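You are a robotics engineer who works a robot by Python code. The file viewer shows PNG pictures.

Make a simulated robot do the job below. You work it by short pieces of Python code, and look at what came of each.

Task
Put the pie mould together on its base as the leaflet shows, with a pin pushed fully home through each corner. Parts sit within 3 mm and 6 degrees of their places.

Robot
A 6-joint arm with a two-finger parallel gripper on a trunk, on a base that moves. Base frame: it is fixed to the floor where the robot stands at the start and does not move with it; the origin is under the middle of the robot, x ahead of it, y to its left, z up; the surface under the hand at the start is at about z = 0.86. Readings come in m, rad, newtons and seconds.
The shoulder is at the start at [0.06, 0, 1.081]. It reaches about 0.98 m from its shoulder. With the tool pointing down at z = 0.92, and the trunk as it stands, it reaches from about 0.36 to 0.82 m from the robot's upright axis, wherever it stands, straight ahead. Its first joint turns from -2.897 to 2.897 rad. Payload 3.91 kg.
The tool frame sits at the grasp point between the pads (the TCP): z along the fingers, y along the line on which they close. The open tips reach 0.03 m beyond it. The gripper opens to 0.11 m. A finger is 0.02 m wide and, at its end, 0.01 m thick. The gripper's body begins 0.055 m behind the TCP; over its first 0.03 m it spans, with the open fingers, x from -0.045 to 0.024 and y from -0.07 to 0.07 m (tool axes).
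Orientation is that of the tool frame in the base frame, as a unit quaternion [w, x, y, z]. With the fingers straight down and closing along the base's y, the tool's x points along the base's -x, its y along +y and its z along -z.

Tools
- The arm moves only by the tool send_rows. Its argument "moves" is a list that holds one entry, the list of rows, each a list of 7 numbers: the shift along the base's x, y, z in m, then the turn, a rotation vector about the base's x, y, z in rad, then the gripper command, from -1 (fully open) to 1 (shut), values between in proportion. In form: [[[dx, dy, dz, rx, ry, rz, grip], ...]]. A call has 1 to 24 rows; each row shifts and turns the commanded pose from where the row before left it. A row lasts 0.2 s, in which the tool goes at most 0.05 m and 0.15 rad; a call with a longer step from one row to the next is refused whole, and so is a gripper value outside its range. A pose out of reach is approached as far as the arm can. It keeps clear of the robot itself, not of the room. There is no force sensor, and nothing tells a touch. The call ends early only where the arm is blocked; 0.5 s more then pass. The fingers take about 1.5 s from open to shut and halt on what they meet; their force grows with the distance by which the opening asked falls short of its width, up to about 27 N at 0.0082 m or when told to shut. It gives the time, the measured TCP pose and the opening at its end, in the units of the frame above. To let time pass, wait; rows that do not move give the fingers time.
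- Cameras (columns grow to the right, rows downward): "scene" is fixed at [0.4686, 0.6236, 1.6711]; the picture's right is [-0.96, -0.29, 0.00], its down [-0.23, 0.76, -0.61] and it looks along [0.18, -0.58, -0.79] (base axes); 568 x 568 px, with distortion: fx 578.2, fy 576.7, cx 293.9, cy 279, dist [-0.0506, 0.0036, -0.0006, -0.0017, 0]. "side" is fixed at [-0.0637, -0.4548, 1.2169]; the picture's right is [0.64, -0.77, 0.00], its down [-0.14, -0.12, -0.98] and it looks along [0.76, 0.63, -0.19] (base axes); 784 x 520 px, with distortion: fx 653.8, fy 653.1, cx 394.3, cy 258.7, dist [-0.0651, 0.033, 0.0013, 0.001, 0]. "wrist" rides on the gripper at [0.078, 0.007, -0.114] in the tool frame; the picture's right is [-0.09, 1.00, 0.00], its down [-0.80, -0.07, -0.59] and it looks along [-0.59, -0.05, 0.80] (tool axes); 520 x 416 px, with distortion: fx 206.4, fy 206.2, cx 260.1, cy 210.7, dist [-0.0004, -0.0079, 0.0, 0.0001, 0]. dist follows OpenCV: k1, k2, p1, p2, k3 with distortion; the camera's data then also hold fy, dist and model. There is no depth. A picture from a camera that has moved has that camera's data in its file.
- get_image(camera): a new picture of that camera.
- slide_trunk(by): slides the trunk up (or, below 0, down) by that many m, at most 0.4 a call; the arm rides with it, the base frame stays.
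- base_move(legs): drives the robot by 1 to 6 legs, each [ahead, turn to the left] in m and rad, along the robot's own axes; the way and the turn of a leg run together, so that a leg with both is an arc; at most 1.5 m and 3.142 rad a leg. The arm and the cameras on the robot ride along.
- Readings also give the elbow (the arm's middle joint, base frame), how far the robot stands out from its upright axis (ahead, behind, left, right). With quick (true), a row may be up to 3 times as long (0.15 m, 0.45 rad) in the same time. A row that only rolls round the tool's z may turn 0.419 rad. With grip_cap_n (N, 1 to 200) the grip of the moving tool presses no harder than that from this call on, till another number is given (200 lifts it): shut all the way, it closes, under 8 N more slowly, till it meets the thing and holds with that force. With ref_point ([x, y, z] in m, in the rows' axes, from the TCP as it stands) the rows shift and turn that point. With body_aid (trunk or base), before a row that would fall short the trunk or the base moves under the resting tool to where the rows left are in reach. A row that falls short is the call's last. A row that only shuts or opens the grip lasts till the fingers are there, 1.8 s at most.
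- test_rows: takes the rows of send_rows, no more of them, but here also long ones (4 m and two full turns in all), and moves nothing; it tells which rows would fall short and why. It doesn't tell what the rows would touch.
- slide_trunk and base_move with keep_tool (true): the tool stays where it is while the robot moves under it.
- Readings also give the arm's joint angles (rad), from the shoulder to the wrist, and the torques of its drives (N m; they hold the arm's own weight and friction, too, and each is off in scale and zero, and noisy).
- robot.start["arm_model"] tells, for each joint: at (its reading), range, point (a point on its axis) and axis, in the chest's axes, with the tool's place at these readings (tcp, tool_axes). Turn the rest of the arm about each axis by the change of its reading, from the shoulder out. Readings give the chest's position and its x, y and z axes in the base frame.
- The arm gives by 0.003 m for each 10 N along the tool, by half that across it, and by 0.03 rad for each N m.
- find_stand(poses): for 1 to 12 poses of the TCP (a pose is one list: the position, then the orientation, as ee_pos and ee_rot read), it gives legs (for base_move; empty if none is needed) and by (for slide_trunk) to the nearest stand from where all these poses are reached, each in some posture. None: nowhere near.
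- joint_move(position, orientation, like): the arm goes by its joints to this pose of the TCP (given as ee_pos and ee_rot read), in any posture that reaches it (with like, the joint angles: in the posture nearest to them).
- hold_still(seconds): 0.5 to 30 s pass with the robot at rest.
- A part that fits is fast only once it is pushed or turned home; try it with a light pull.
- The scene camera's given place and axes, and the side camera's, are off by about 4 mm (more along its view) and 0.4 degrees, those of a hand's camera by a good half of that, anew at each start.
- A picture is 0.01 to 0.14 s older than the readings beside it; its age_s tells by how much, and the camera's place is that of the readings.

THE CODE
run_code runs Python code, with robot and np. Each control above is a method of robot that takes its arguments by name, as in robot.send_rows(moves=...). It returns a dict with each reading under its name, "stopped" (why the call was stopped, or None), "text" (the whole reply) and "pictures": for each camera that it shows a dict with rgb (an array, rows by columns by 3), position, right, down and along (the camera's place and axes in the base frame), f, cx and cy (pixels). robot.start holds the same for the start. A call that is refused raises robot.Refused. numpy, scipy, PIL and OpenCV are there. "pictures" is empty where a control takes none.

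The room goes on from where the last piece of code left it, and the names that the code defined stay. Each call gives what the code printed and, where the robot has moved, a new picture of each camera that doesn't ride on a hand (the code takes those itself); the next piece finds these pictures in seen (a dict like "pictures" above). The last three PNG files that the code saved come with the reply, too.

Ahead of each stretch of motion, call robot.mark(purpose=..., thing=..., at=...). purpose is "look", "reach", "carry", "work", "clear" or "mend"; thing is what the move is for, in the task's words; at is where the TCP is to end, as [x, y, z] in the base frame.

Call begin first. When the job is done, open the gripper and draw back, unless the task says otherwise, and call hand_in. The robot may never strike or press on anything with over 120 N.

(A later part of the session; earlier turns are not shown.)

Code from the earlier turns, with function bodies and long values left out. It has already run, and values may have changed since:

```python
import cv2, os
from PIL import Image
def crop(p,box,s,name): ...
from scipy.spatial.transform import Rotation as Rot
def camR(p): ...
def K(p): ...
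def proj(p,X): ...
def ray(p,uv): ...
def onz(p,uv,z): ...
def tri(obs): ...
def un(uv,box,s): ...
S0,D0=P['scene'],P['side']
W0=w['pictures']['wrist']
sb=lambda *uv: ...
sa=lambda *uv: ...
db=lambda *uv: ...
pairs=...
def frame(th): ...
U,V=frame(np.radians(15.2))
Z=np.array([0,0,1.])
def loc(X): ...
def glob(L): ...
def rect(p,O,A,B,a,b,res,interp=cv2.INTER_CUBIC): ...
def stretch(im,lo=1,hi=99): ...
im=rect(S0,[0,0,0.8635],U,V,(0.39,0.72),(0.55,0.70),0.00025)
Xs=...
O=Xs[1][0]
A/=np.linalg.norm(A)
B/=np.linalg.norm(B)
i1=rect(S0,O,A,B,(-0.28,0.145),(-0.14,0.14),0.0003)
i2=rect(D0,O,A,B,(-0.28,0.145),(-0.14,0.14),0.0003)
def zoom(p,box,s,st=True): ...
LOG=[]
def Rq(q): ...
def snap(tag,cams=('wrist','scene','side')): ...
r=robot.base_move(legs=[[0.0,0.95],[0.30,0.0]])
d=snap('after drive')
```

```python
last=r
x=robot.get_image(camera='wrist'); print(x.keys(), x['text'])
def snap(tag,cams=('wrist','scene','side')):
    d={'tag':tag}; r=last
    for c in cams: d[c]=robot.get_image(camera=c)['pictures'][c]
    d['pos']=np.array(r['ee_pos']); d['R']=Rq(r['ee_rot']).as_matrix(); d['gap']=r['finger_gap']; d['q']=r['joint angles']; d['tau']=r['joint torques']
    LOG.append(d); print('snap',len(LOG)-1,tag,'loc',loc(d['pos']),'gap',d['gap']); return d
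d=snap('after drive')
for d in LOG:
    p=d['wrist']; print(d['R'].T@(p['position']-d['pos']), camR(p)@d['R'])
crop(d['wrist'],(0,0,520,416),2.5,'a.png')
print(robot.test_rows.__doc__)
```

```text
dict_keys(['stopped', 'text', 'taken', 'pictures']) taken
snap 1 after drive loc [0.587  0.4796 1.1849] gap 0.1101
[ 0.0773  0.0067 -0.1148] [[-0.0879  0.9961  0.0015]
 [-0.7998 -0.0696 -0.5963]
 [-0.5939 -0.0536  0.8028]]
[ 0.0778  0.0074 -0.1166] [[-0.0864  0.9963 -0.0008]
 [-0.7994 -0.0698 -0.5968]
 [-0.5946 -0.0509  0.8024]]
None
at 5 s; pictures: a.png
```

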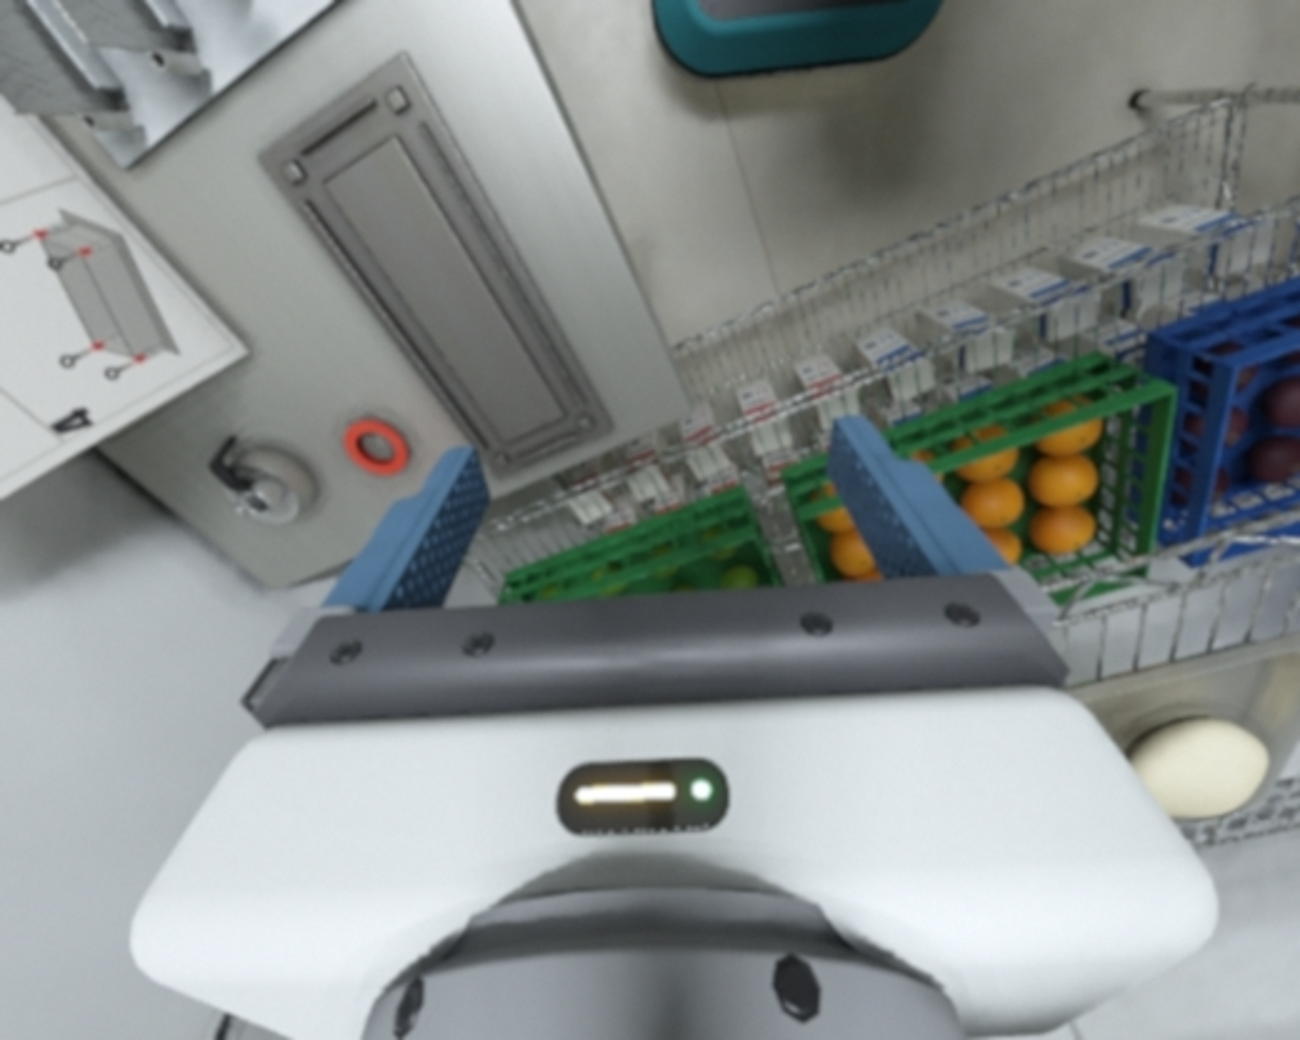

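```python
W1=LOG[1]['wrist']
def show(p,box,s,name=None,pts=None,segs=None,st=True,grid=10):
    im=zoom(p,box,s,st).copy()
    f=lambda uv: tuple(np.round(((np.array(uv)-box[:2]+0.5)*s-0.5)*16).astype(int).tolist())
    if segs is not None:
        for a,b in segs:
            uv=proj(p,np.linspace(a,b,8))
            for i in range(7): cv2.line(im,f(uv[i]),f(uv[i+1]),(255,0,0),1,cv2.LINE_AA,4)
    if pts is not None:
        for uv in proj(p,pts): cv2.circle(im,f(uv),40,(255,255,0),-1,cv2.LINE_AA,4)
    if name: Image.fromarray(im).save(name)
    return im
blk=glob([[0.4265,0.587,0.864],[0.4265,0.680,0.864],[0.6815,0.587,0.8635],[0.6815,0.680,0.8635]])
show(W1,(90,10,260,200),6,'a.png',pts=blk)
show(W1,(0,0,140,80),9,'b.png')
def Rtool(ang):
    # tool down; tool x at angle ang (deg) from -V towards +U
    a=np.radians(ang); x=-V*np.cos(a)+U*np.sin(a); z=-Z; return np.array([x,np.cross(z,x),z]).T
cur_p=np.array(last['ee_pos']); cur_R=Rq(last['ee_rot']).as_matrix()
def ang_of(R): return np.degrees(np.arctan2(R[:,0]@U,-R[:,0]@V))
print(ang_of(cur_R))
def long_rows(ways,g=0):
    rows=[];p=cur_p;a=ang_of(cur_R)
    for L,an in ways:
        q=glob(L); rows.append(list(q-p)+[0,0,np.radians(an-a),g]); p=q;a=an
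    return rows
print(Rot.from_matrix(Rtool(10)@Rtool(0).T).as_rotvec())
for s in (1,-1):
    t=robot.test_rows(moves=[long_rows([((0.2315,0.759,1.02),90*s),((0.2315,0.759,0.935),90*s),((0.2315,0.759,1.06),90*s),((0.554,0.676,1.06),-90*s),((0.554,0.676,0.93),-90*s)])])
    print(s,t['text'])
```

```text
-70.482284632264
[ 0.      0.     -0.1745]
1 would fall short: row 1, 2, 3, 4 (row 1: joint 6 at its end (1 is at the shoulder); short by 0.168 m and 0.977 rad; another posture of the arm reaches the last pose; with body_aid the robot looks for a place from which the rows are in reach)
-1 would fall short: row 4, 5 (row 4: joint 6 at its end (1 is at the shoulder); short by 0.077 m and 0.768 rad; another posture of the arm reaches the last pose; with body_aid the robot looks for a place from which the rows are in reach)
at 5 s; pictures: scene, side, a.png, b.png
```

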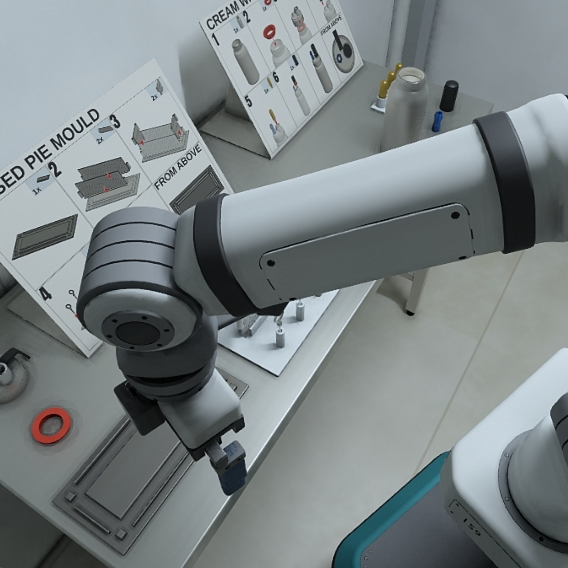

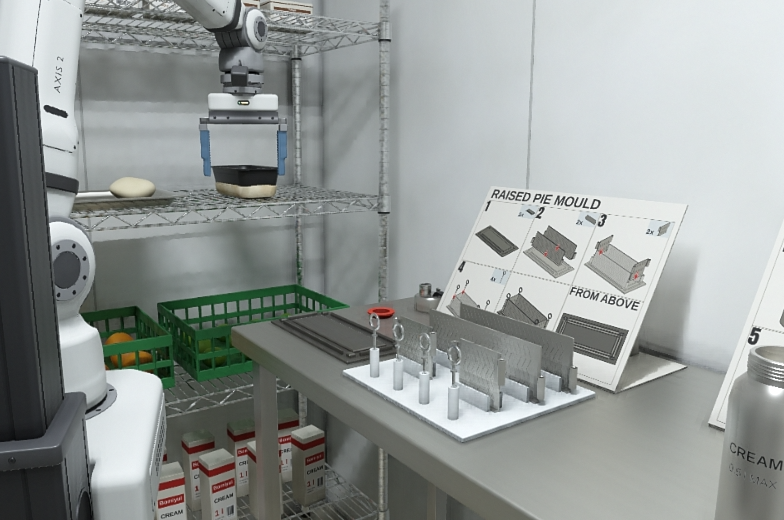

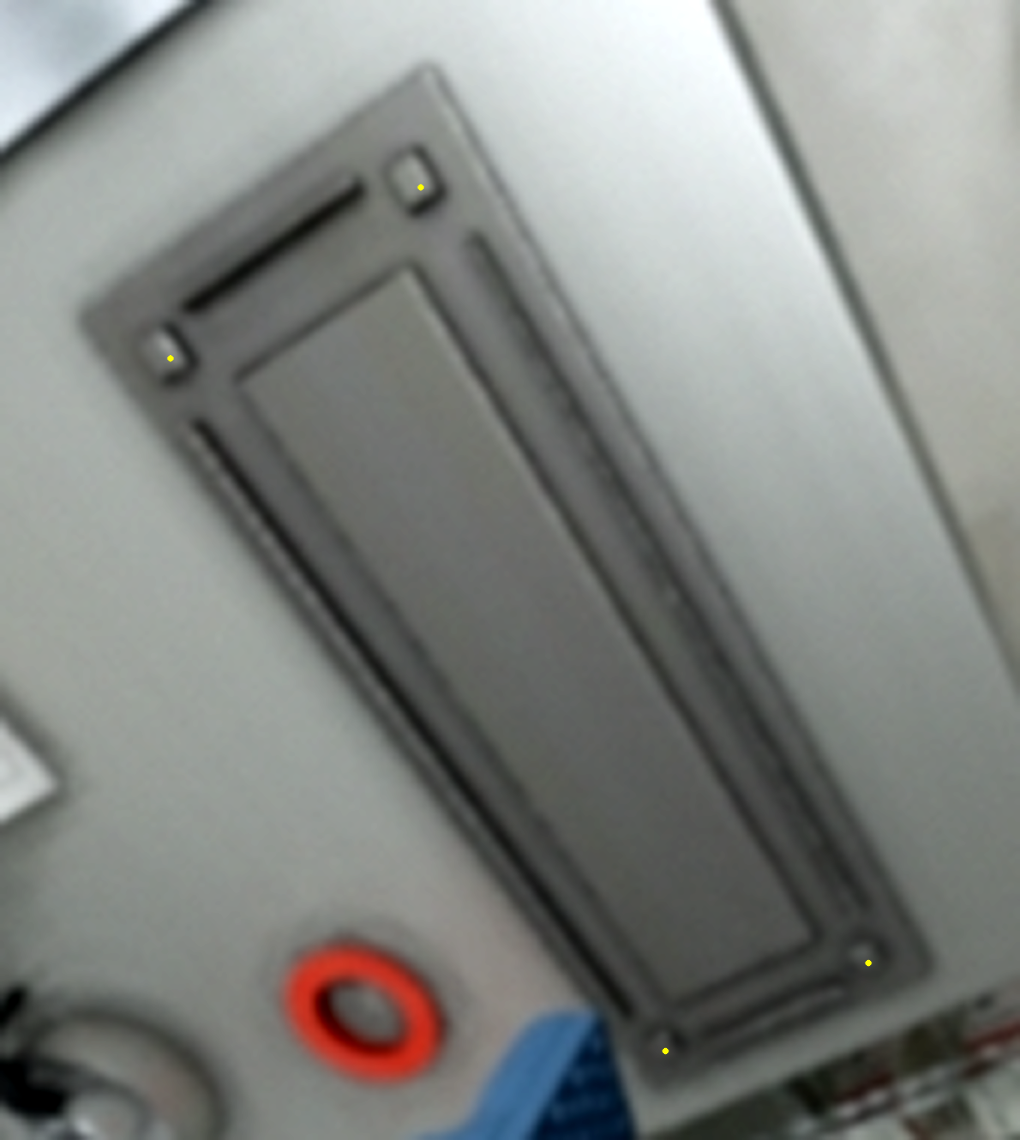

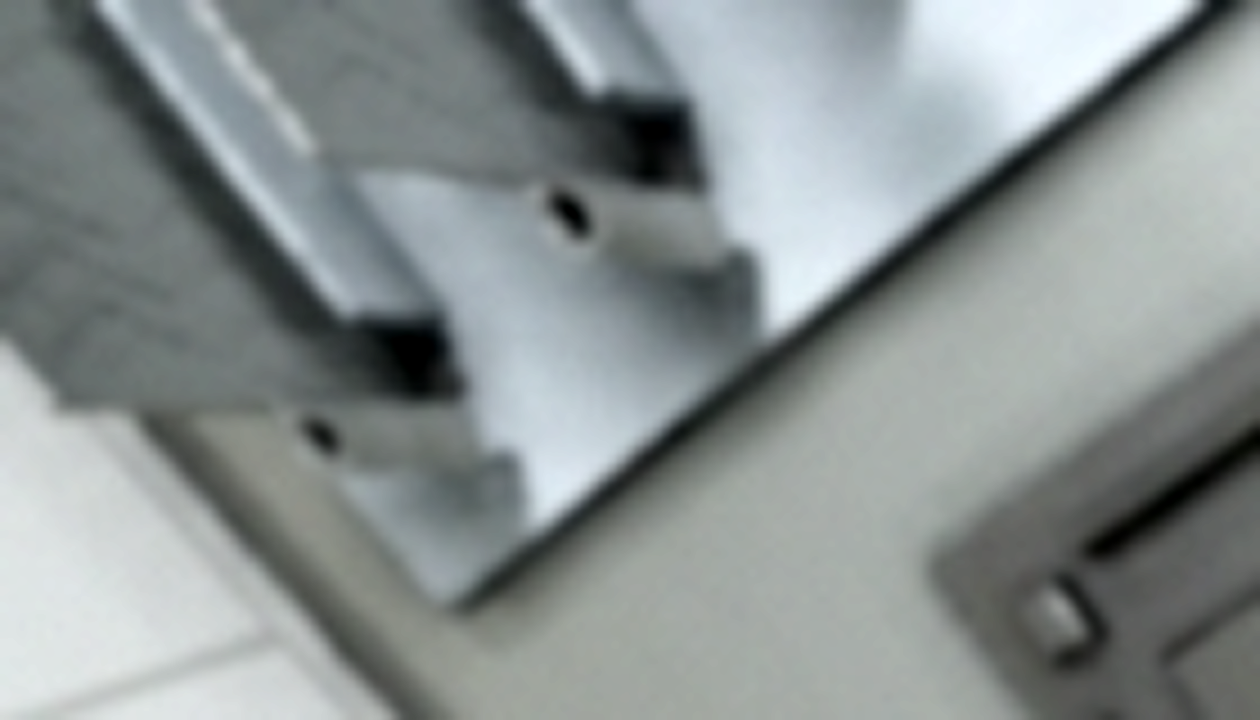

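```python
from scipy.interpolate import PchipInterpolator
for s in (-1,):
    rows=[];p=cur_p;a=ang_of(cur_R)
    for L,an in [((0.2315,0.693,1.02),-90),((0.2315,0.693,0.932),-90),((0.2315,0.693,1.07),-90),((0.554,0.59,1.06),-90),((0.554,0.59,0.93),-90),((0.554,0.59,1.03),-90),((0.2315,0.759,1.03),-90),((0.2315,0.759,0.932),-90),((0.2315,0.759,1.07),-90),((0.554,0.676,1.06),90),((0.554,0.676,0.93),90),((0.68,0.68,1.1),90)]:
        q=glob(L); rows.append(list(q-p)+[0,0,-np.radians(an-a),0]); p=q;a=an
    print(robot.test_rows(moves=[rows])['text'])
CMD={'p':np.array(last['ee_pos']),'R':Rtool(ang_of(cur_R)),'g':-1.0}
def g_of(gap): return 1-gap/0.055
def send(rows,**kw):
    global last
    for i in range(0,len(rows),24):
        ch=[[float(x) for x in r] for r in rows[i:i+24]]
        last=robot.send_rows(moves=[ch],**kw)
        for r in ch:
            CMD['p']=CMD['p']+np.array(r[:3]); CMD['R']=Rot.from_rotvec(r[3:6]).as_matrix()@CMD['R']; CMD['g']=r[6]
        e=np.array(last['ee_pos'])-CMD['p']; er=Rot.from_matrix(Rq(last['ee_rot']).as_matrix()@CMD['R'].T).as_rotvec()
        print('t',last['time'],'stopped',last['stopped'],'cmd',loc(CMD['p']),'ang %.2f'%ang_of(CMD['R']),'err mm',np.round(loc(e)*1e3,1),'rot mrad',np.round(loc(er)*1e3,1),'gap',last['finger_gap'])
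        if last['stopped']: print(last['text']); return False
    return True
def plan(ways,v=0.04,wmax=0.14,g=None,gspan=(0,0.7),ease=2,tilt=None):
    # ways: list of (u,v,z,ang); smooth path from the commanded pose
    W=np.array([list(loc(CMD['p']))+[ang_of(CMD['R'])]]+[list(x) for x in ways],float)
    cost=lambda d: np.maximum(np.linalg.norm(d[:,:3],axis=1)/v,np.abs(np.radians(d[:,3]))/wmax)
    t=np.r_[0,np.cumsum(np.maximum(cost(np.diff(W,axis=0)),1e-4))]
    D=PchipInterpolator(t,W,axis=0)(np.linspace(0,t[-1],2000))
    s=np.r_[0,np.cumsum(cost(np.diff(D,axis=0))+1e-9)]
    n=max(1,int(np.ceil(s[-1])))
    while True:
        wts=np.array([min(1,(i+1)/(ease+1),(n-i)/(ease+1)) for i in range(n)])
        if wts.sum()>=s[-1]: break
        n+=1
    ss=np.r_[0,np.cumsum(wts)]/wts.sum()*s[-1]
    Q=np.array([np.interp(ss,s,D[:,k]) for k in range(4)]).T
    g0=CMD['g']; g1=g0 if g is None else g; rows=[]
    for i in range(n):
        f=np.clip(((i+1)/n-gspan[0])/(gspan[1]-gspan[0]),0,1)
        rows.append(list(glob(Q[i+1,:3]-Q[i,:3]))+[0,0,-np.radians(Q[i+1,3]-Q[i,3]),g0+(g1-g0)*f])
    return rows
_snap=snap
def snap(tag,cams=('wrist','scene','side')):
    d=_snap(tag,cams); d['cp']=CMD['p'].copy(); d['cR']=CMD['R'].copy(); return d
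LOG[1]['cp']=CMD['p'].copy(); LOG[1]['cR']=CMD['R'].copy()
robot.mark(purpose='reach',thing='first long wall',at=glob([0.2315,0.693,0.932]).tolist())
send(plan([(0.43,0.61,1.07,-90)],g=g_of(0.07),gspan=(0,1)))
d=snap('over base'); crop(d['wrist'],(0,0,520,280),3,'a.png')
```

```text
every row is in reach
t 7.5 stopped None cmd [0.43 0.61 1.07] ang -90.00 err mm [ 1.2 -0.7 -0.3] rot mrad [-1.2  1.6  3.1] gap 0.07
snap 2 over base loc [0.4312 0.6093 1.0697] gap 0.07
at 7 s; pictures: scene, side, a.png
```

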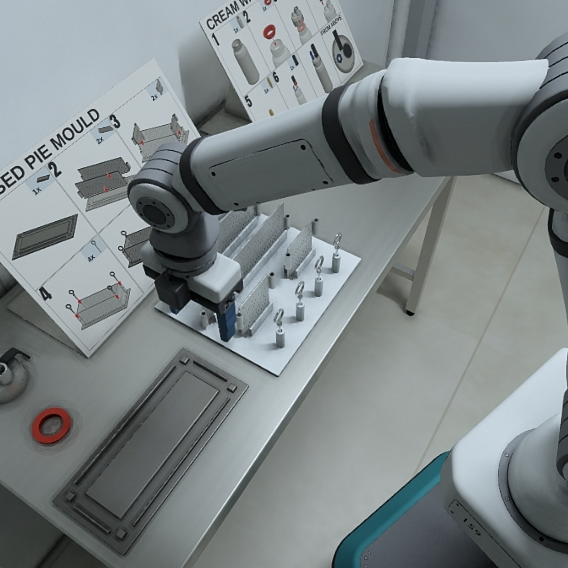

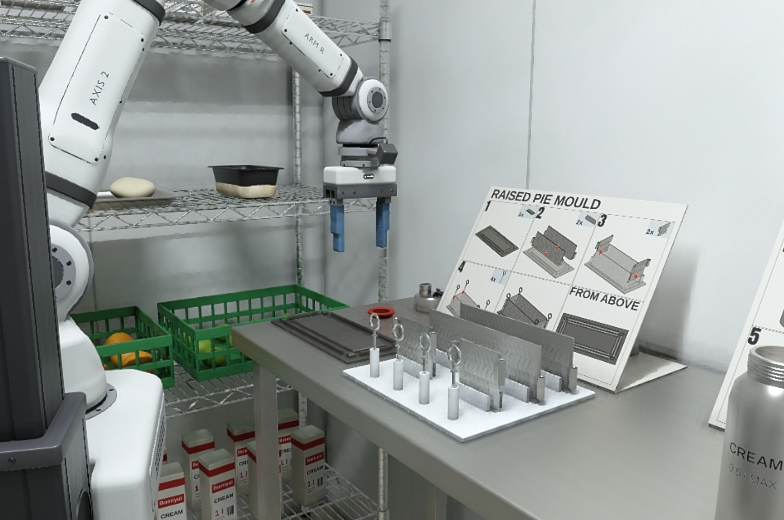

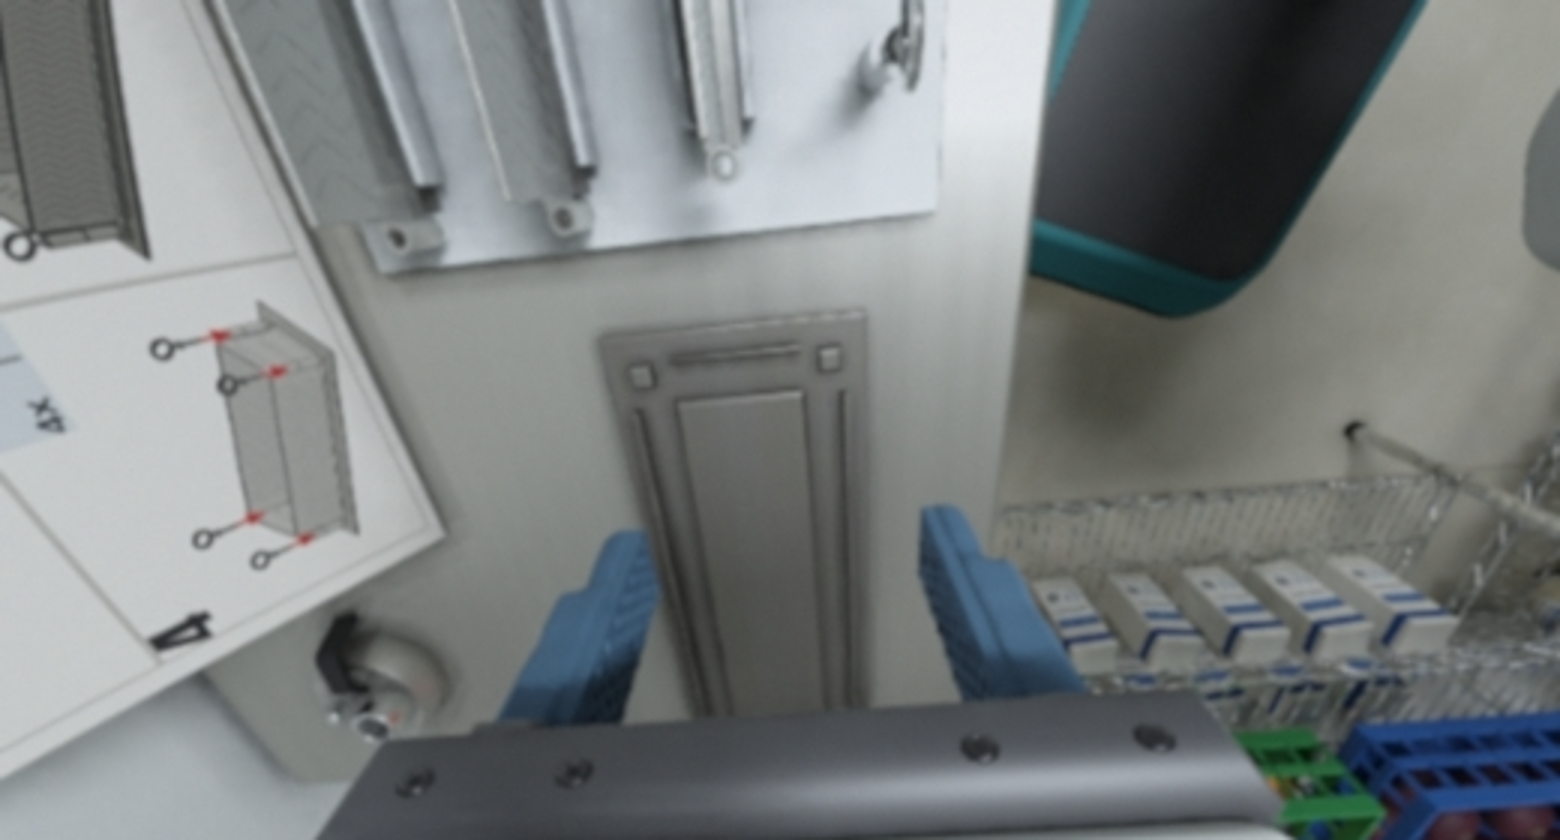

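```python
W2=LOG[2]['wrist']
show(W2,(100,0,270,100),8,'a.png')
show(W2,(190,90,300,200),10,'b.png',pts=blk)
show(W2,(200,0,320,80),11,'c.png')
```

```text
at 7 s; pictures: a.png, b.png, c.png
```

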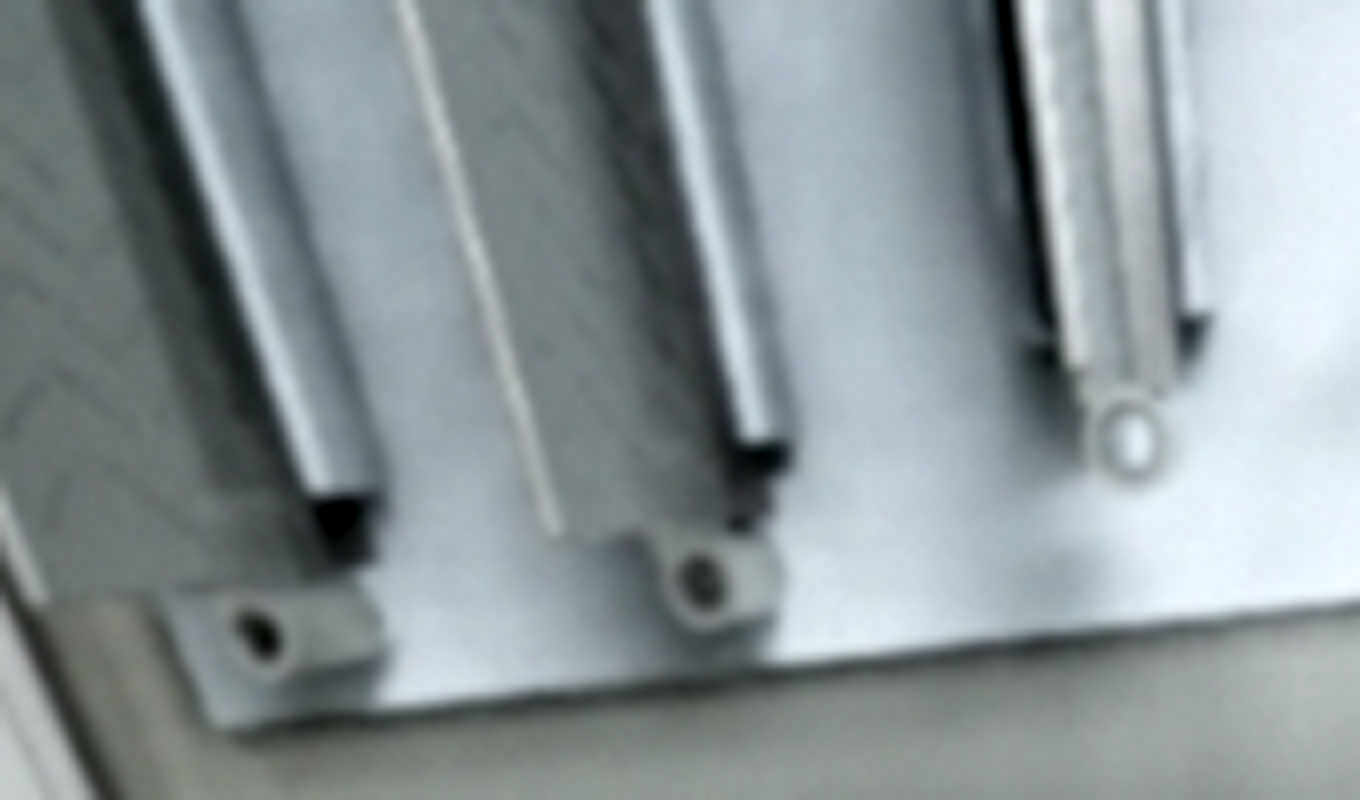

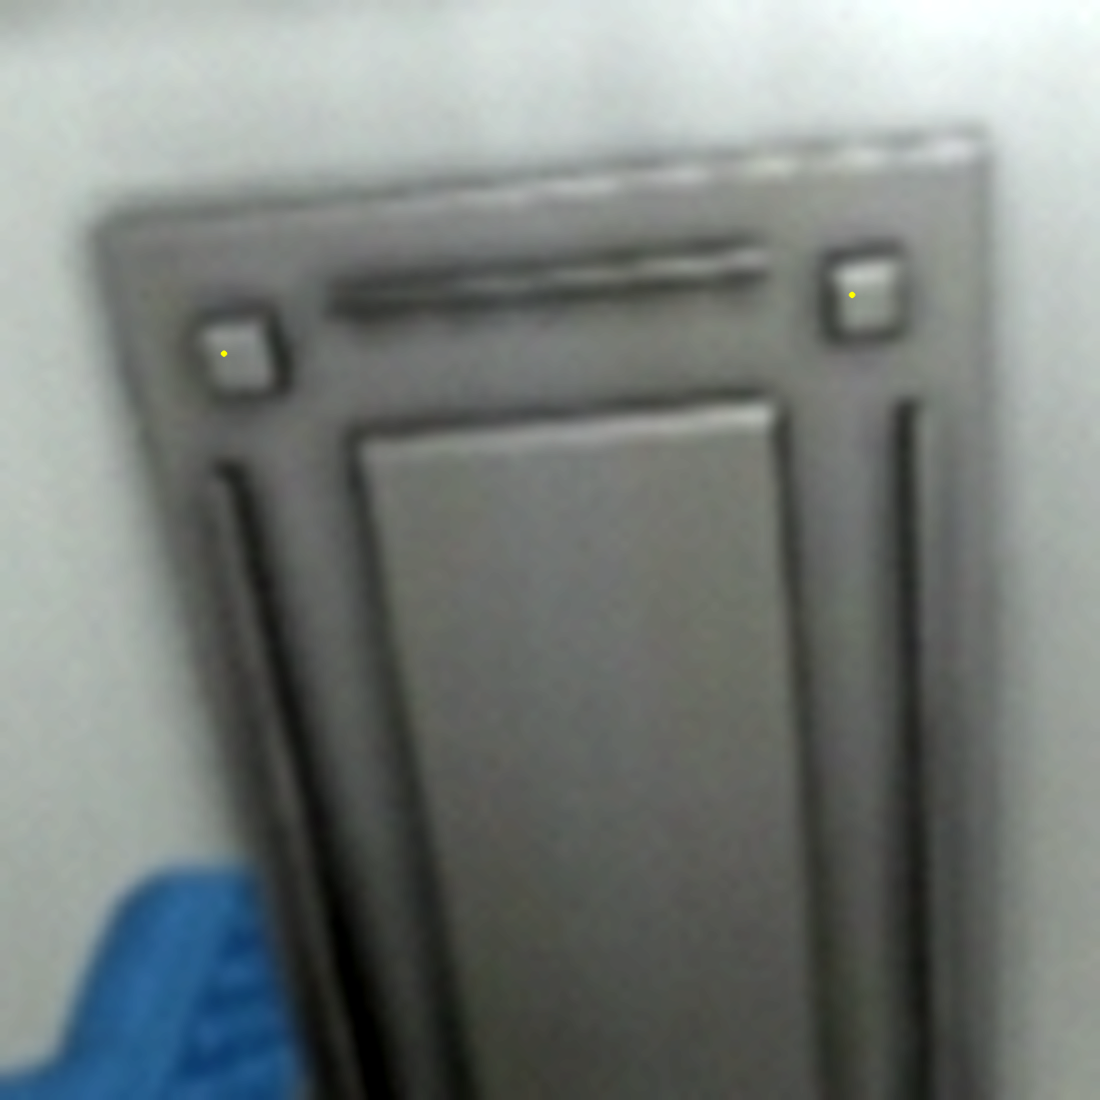

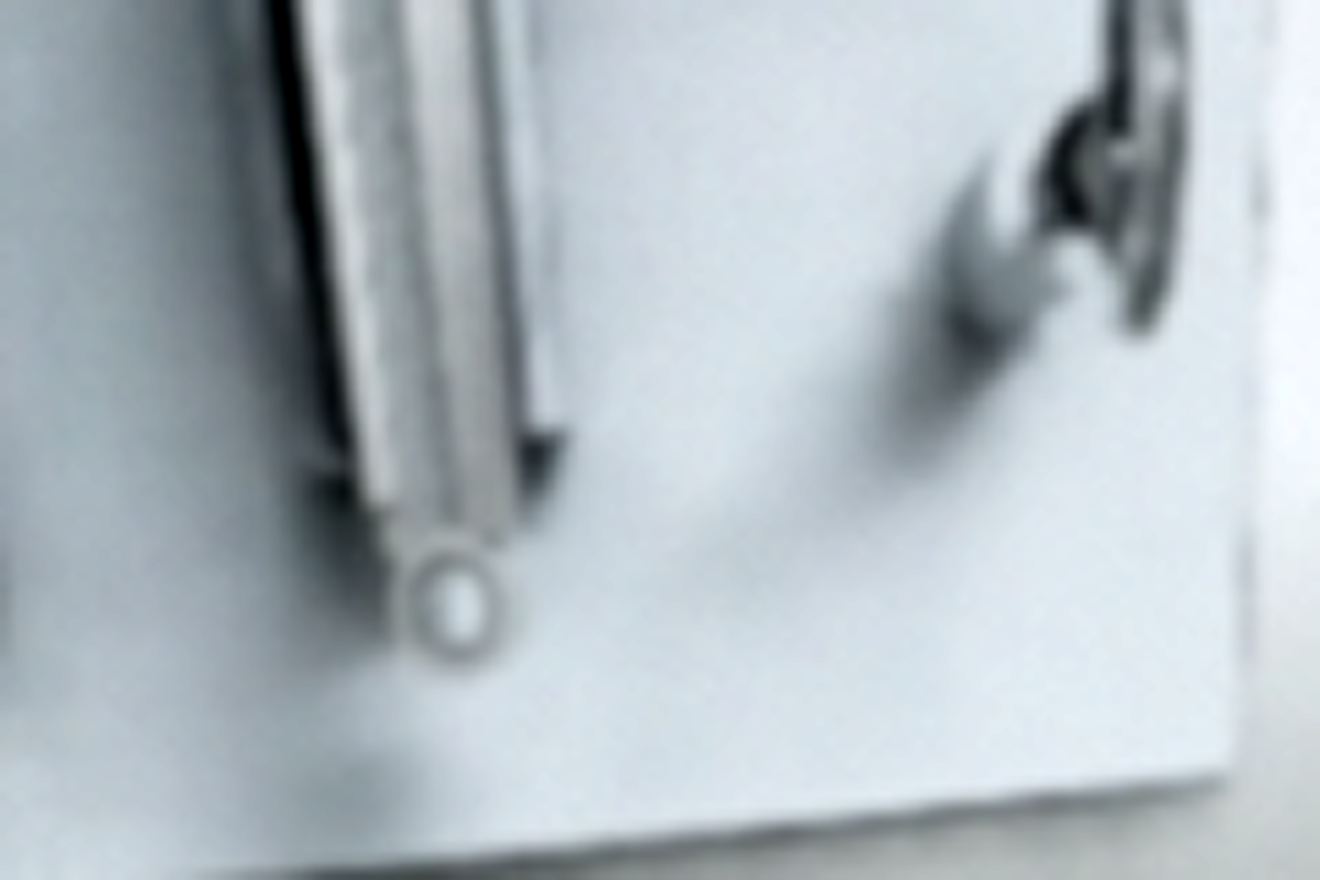

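```python
send(plan([(0.26,0.685,1.035,-90),(0.2315,0.693,1.005,-90)],g=g_of(0.03),gspan=(0,0.9)))
d=snap('above long1'); crop(d['wrist'],(0,0,520,280),3,'a.png')
W3=d['wrist']
show(W3,(170,0,340,240),5,'b.png')
```

```text
t 10.1 stopped None cmd [0.2315 0.693  1.005 ] ang -90.00 err mm [1.9 0.2 1.1] rot mrad [0.4 2.8 4.3] gap 0.0299
snap 3 above long1 loc [0.2334 0.6932 1.0061] gap 0.0299
at 10 s; pictures: scene, side, a.png, b.png
```

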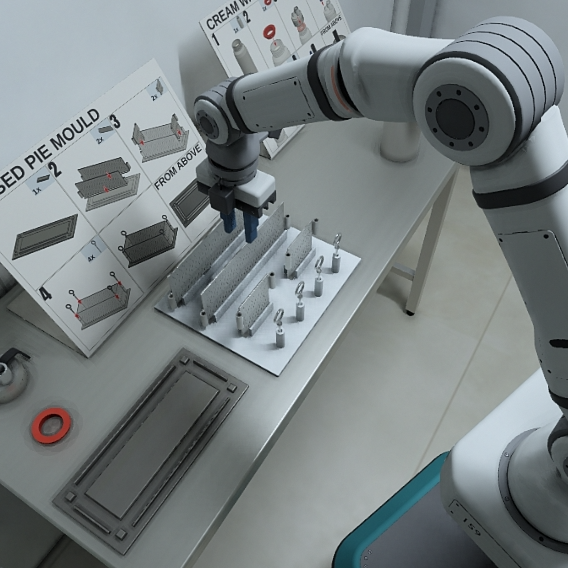

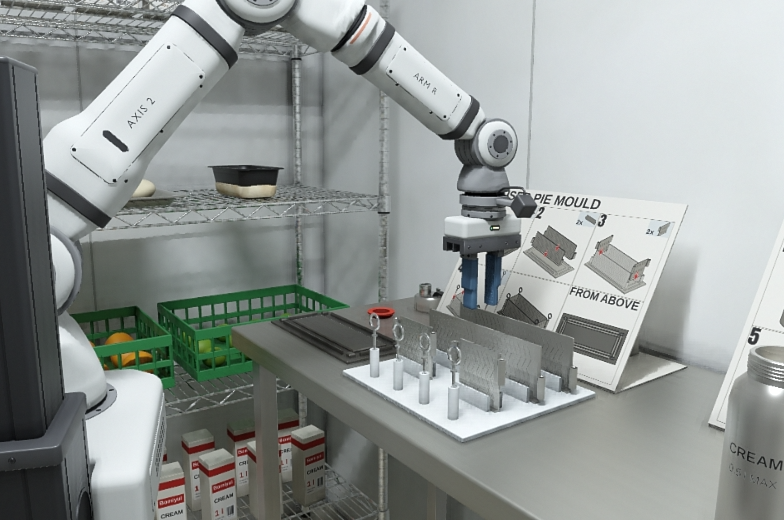

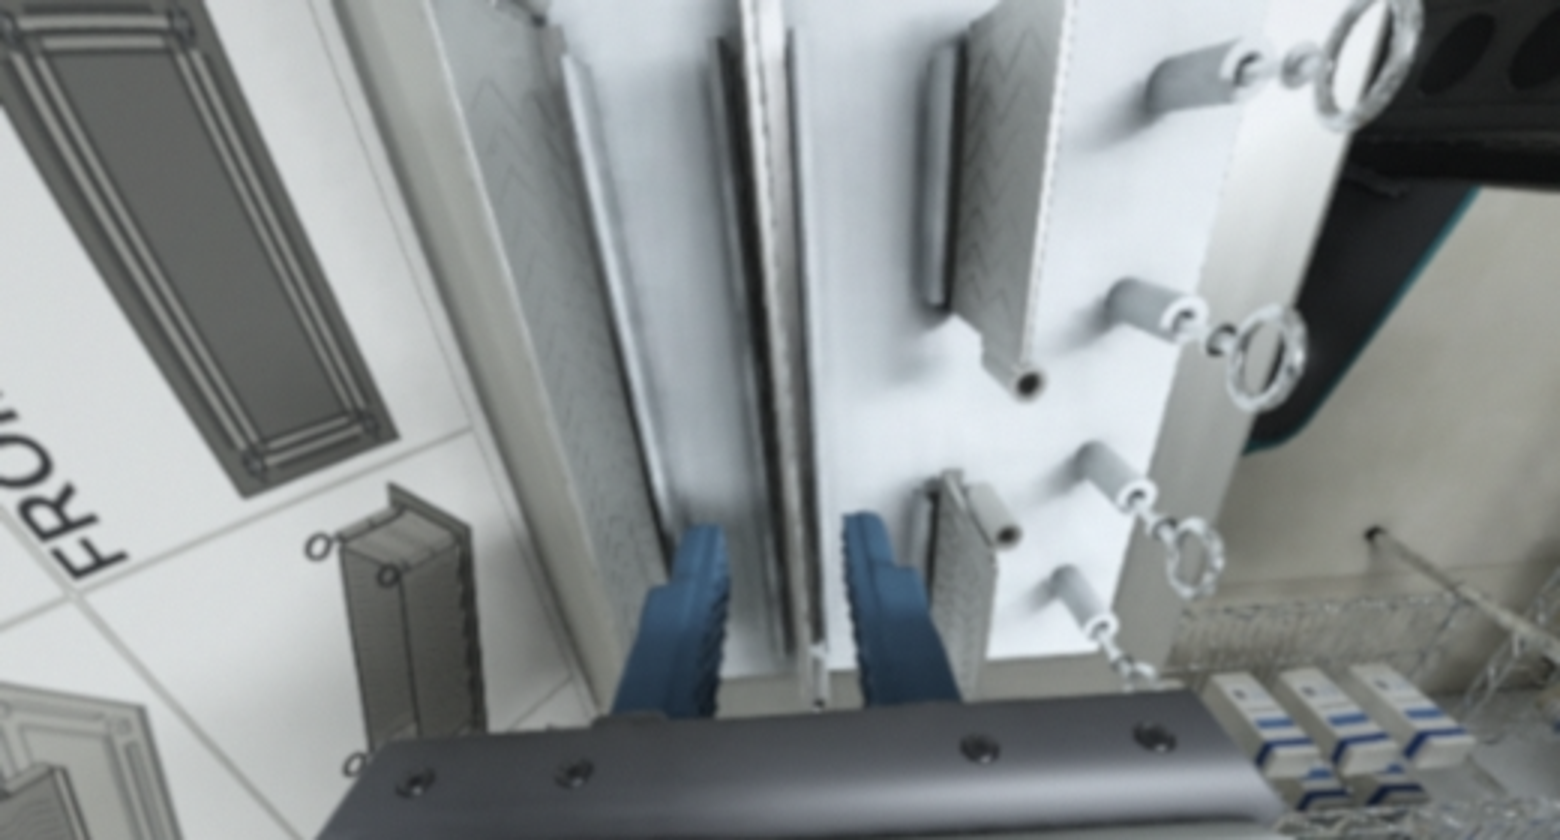

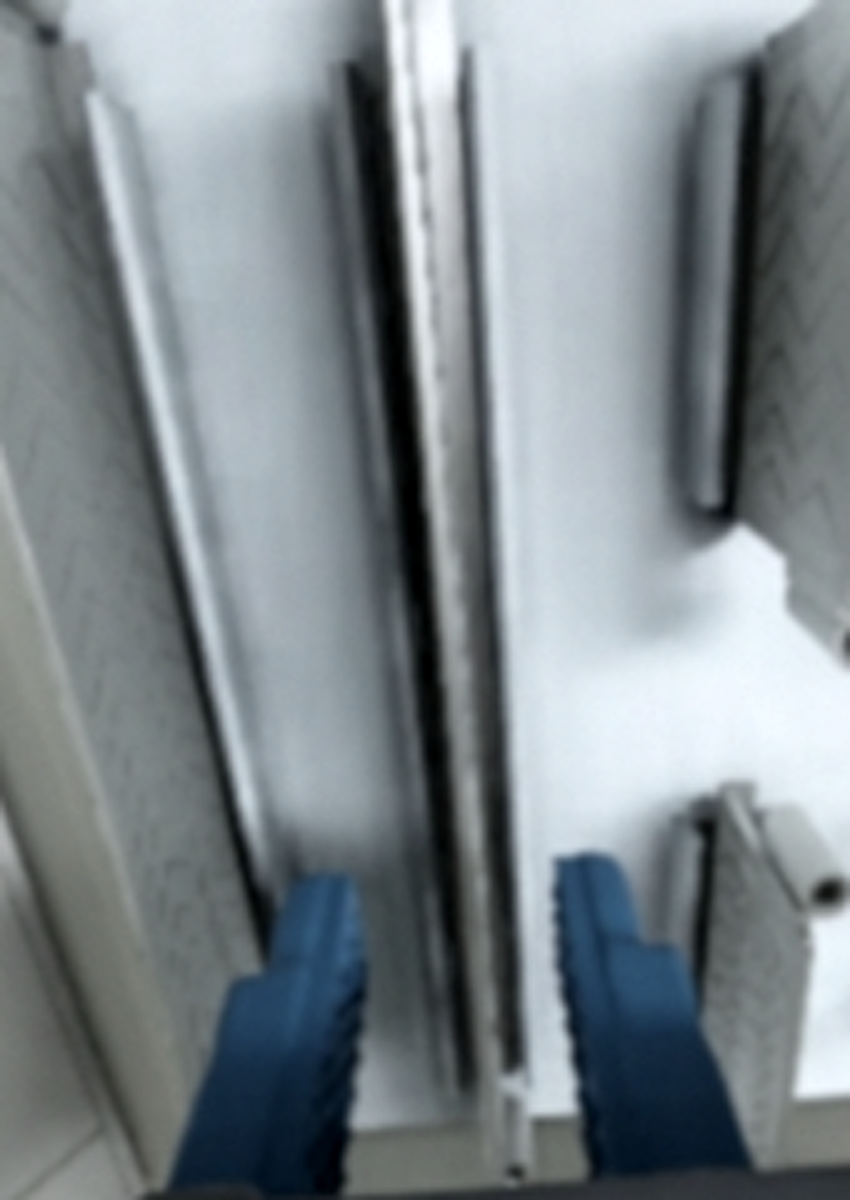

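```python
i1=rect(W3,O,A,B,(0.0,0.14),(0.035,0.115),0.0001)
Image.fromarray(stretch(i1)).save('a.png')
i1=rect(W2,O,A,B,(-0.28,0.0),(-0.01,0.14),0.0002)
Image.fromarray(stretch(i1)).save('b.png')
show(W3,(300,0,490,240),6,'c.png')
```

```text
at 10 s; pictures: a.png, b.png, c.png
```

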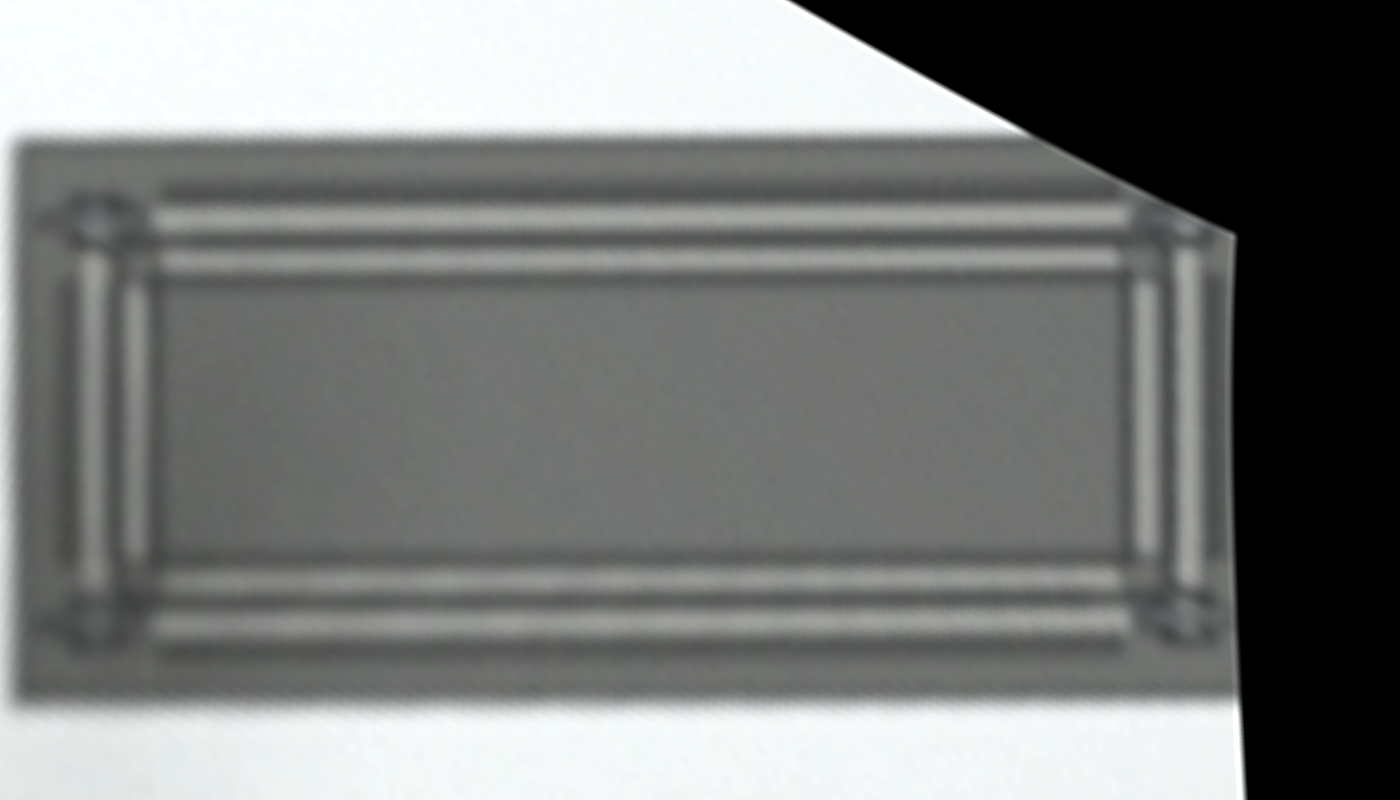

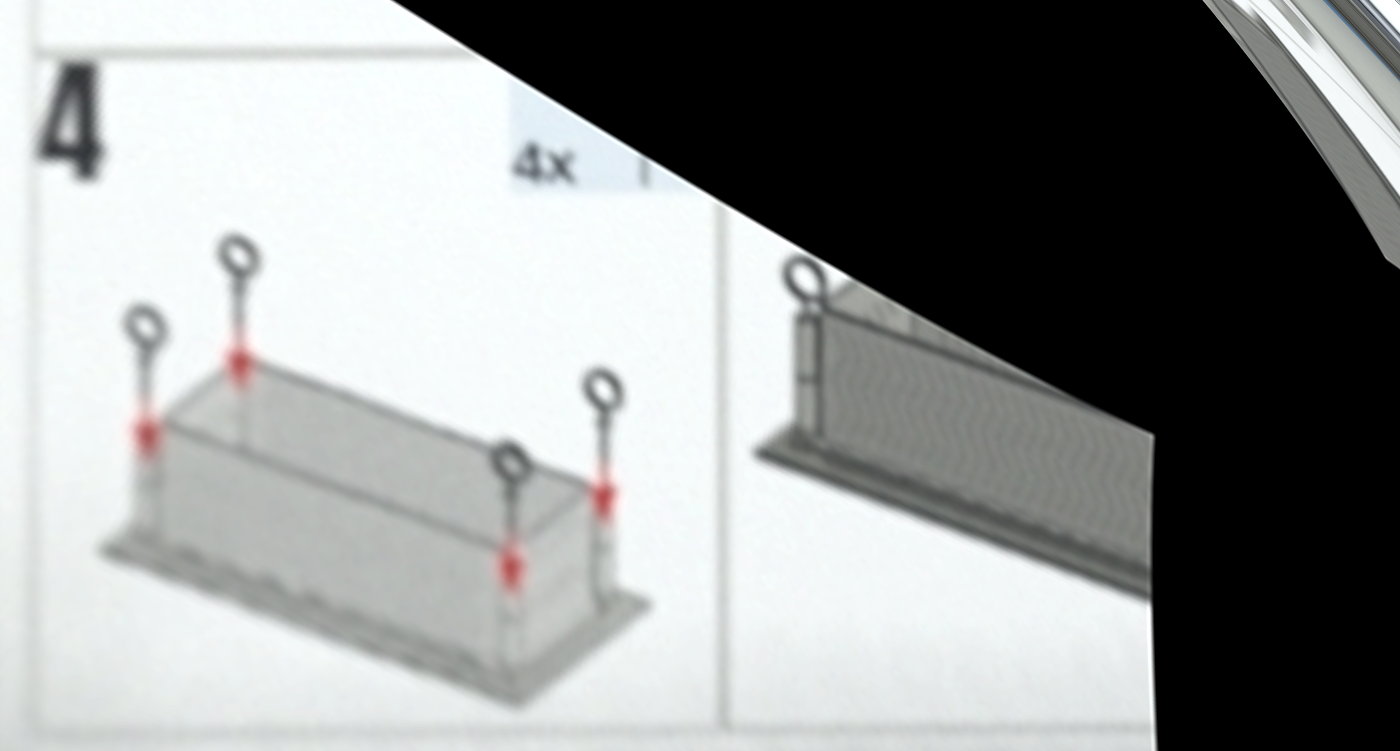

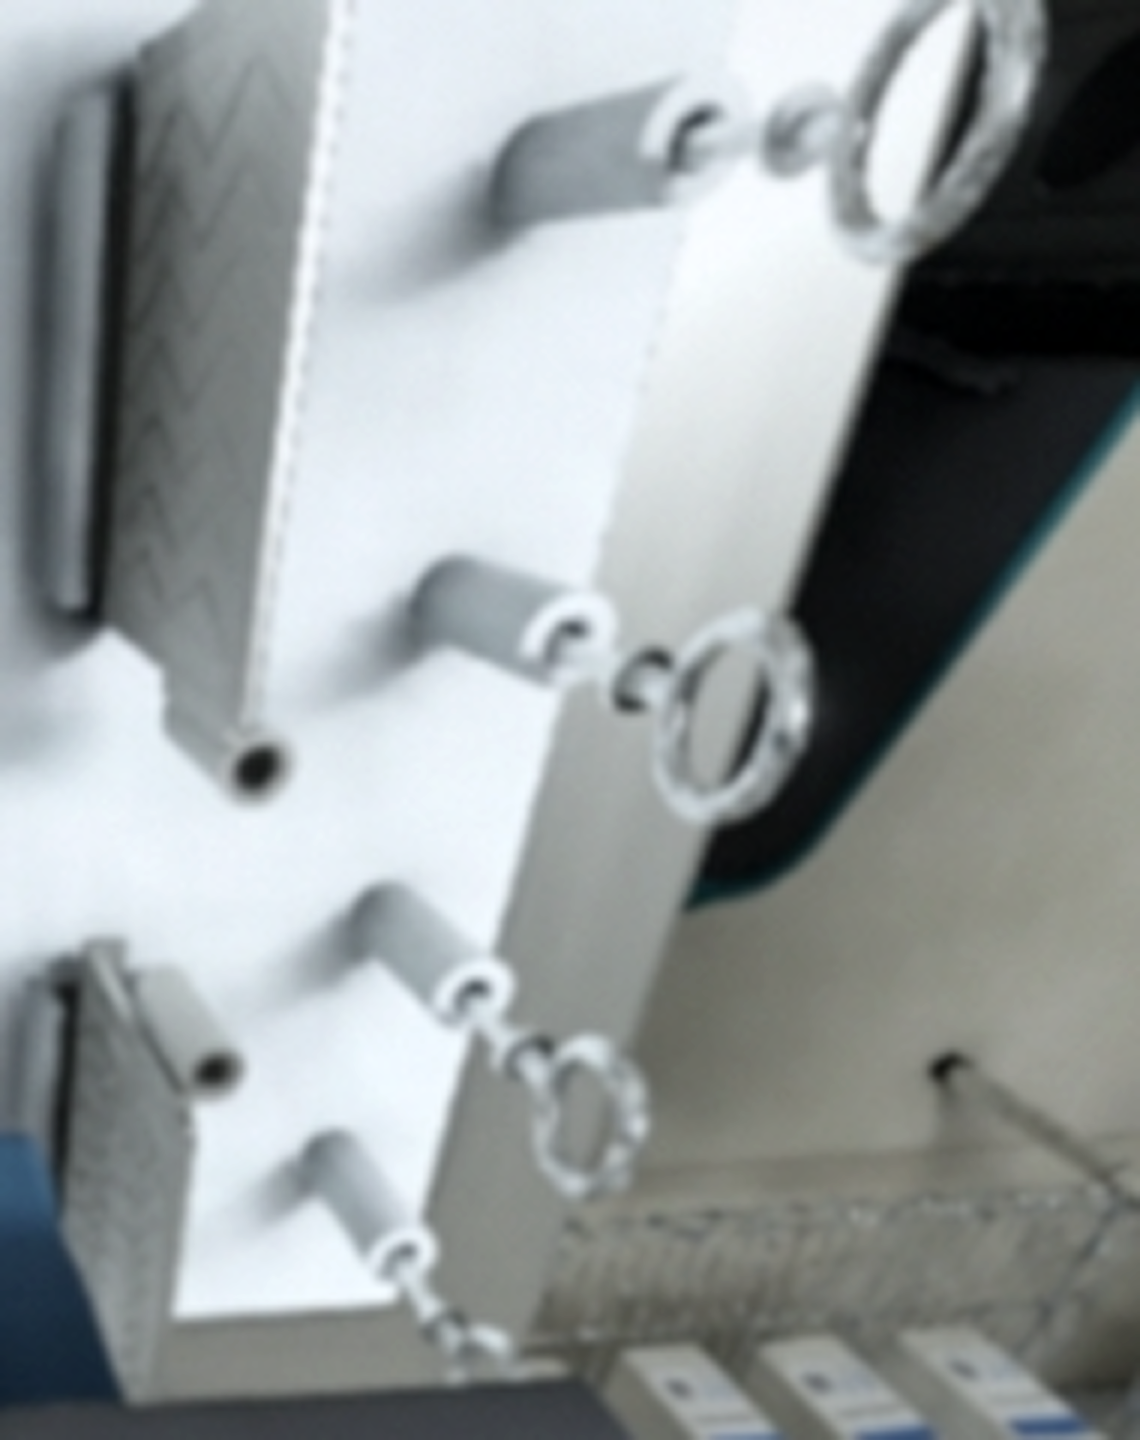

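```python
def posecheck(idx):
    for i in idx:
        d=LOG[i]; p=d['wrist']
        Rc=camR(p)
        R0=camR(W0)@Rtool(ang_of(np.diag([-1.,1,-1])))
        print(i,d['tag'],'cam-read',np.round(d['R'].T@(p['position']-d['pos'])*1e3,1),np.round(Rot.from_matrix((Rc@d['R']).T@R0).as_rotvec()*1e3,1),
          '| cam-cmd',np.round(d['cR'].T@(p['position']-d['cp'])*1e3,1),np.round(Rot.from_matrix((Rc@d['cR']).T@R0).as_rotvec()*1e3,1))
posecheck([1,2,3])
for k in range(3):
    p=robot.get_image(camera='wrist')['pictures']['wrist']; print(p['position'],p['along'],p['age_s'],np.abs(p['rgb'].astype(int)-W3['rgb']).mean())
def gray(p): return p['rgb'].astype(float).mean(2)
def blob(p,uv,r=2.5,sign=-1,it=6):
    g=gray(p)*sign; uv=np.array(uv,float); st=0.125
    a=np.arange(-r,r+1e-9,st); dx,dy=np.meshgrid(a,a); m=(dx**2+dy**2)<=r*r
    for _ in range(it):
        z=cv2.remap(g.astype(np.float32),(uv[0]+dx).astype(np.float32),(uv[1]+dy).astype(np.float32),cv2.INTER_CUBIC)
        ring=m&((dx**2+dy**2)>(0.8*r)**2)
        th=0.5*(z[m].max()+np.median(z[ring])); wv=np.clip(z-th,0,None)*m
        uv=uv+np.array([(wv*dx).sum(),(wv*dy).sum()])/wv.sum()
    return uv
CAM={'S':S0,'D':D0,'W1':W1,'W2':W2,'W3':W3}
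obs={}
def ob(name,cam,uv): obs.setdefault(name,{})[cam]=np.array(uv,float)
for n,uv in {'LFm':(589,163),'LNm':(738,230),'SAm':(881,249),'SAp':(740,424),'SBm':(660,520),'SBp':(496,722),'LNp':(317,716),'LFp':(157,630)}.items():
    b=blob(S0,sb(*uv),2.6); ob(n,'S',b); print(n,np.round(b-sb(*uv),2),loc(onz(S0,b,0.938 if n[0]=='S' else 0.903)))
ob('LFp','W2',blob(W2,un((259,634),(100,0),8),3.6)); ob('LNp','W2',blob(W2,un((703,581),(100,0),8),4)); ob('SBp','W2',un((454,604),(200,0),11))
ob('LFp','W1',blob(W1,un((321,436),(0,0),9),3)); ob('LNp','W1',blob(W1,un((569,214),(0,0),9),3))
ob('SAp','W3',blob(W3,un((256,767),(300,0),6),5)); ob('SBm','W3',blob(W3,un((213,1069),(300,0),6),4)); ob('LNp','W3',blob(W3,un((515,1170),(170,0),5),2))
for n,k in {'LFm':'kn longfar -y','LNm':'kn longnear -y','SAm':'kn shortA -y','SBm':'kn shortB -y'}.items(): ob(n,'D',pairs[k][1])
for n,o in obs.items():
    print(n,{c:np.round(loc(onz(CAM[c],uv,0.938 if n[0]=='S' else 0.903))[0,:2]*1e3,1) for c,uv in o.items()})
```

```text
1 after drive cam-read [  77.8    7.4 -116.6] [-2.3 -2.8 -1.5] | cam-cmd [  77.8    7.4 -116.6] [-2.3 -2.8 -1.5]
2 over base cam-read [  77.3    7.3 -115.6] [-3.1  1.5  2.6] | cam-cmd [  76.3    8.  -115.2] [-1.8 -0.1 -0.5]
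3 above long1 cam-read [  76.1    7.  -115.2] [-2.6  0.5  1.6] | cam-cmd [  74.5    6.4 -116.1] [-3.  -2.3 -2.7]
[ 0.7037 -0.0285  1.1211] [ 0.2037  0.5604 -0.8027] 0.081 7.0689672707100595
[ 0.7037 -0.0285  1.1211] [ 0.2037  0.5604 -0.8027] 0.081 1.6320235453648915
[ 0.7037 -0.0285  1.1211] [ 0.2037  0.5604 -0.8027] 0.081 8.610271819526627
LFm [0.05 0.19] [[0.1047 0.7551 0.903 ]]
LNm [-0.01 -0.  ] [[0.1042 0.6896 0.903 ]]
SAm [-0.18  0.33] [[0.1147 0.6241 0.938 ]]
SAp [0.03 0.02] [[0.2072 0.6232 0.938 ]]
SBm [-0.17  0.3 ] [[0.2557 0.6234 0.938 ]]
SBp [-0.12  0.28] [[0.348  0.6228 0.938 ]]
LNp [0.02 0.34] [[0.3585 0.6886 0.903 ]]
LFp [-0.07  0.04] [[0.3587 0.7546 0.903 ]]
LFm {'S': array([104.7, 755.1]), 'D': array([103.4, 753.3])}
LNm {'S': array([104.2, 689.6]), 'D': array([104.7, 688.9])}
SAm {'S': array([114.7, 624.1]), 'D': array([113. , 622.4])}
SAp {'S': array([207.2, 623.2]), 'W3': array([210.7, 620.6])}
SBm {'S': array([255.7, 623.4]), 'W3': array([258.8, 620.5]), 'D': array([255.4, 623.9])}
SBp {'S': array([348. , 622.8]), 'W2': array([348.9, 620.1])}
LNp {'S': array([358.5, 688.6]), 'W2': array([359.1, 685.8]), 'W1': array([356.2, 689.4]), 'W3': array([361.7, 685.5])}
LFp {'S': array([358.7, 754.6]), 'W2': array([359.3, 751.2]), 'W1': array([356.6, 755. ])}
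at 10 s; pictures: none, as the robot has not moved
```

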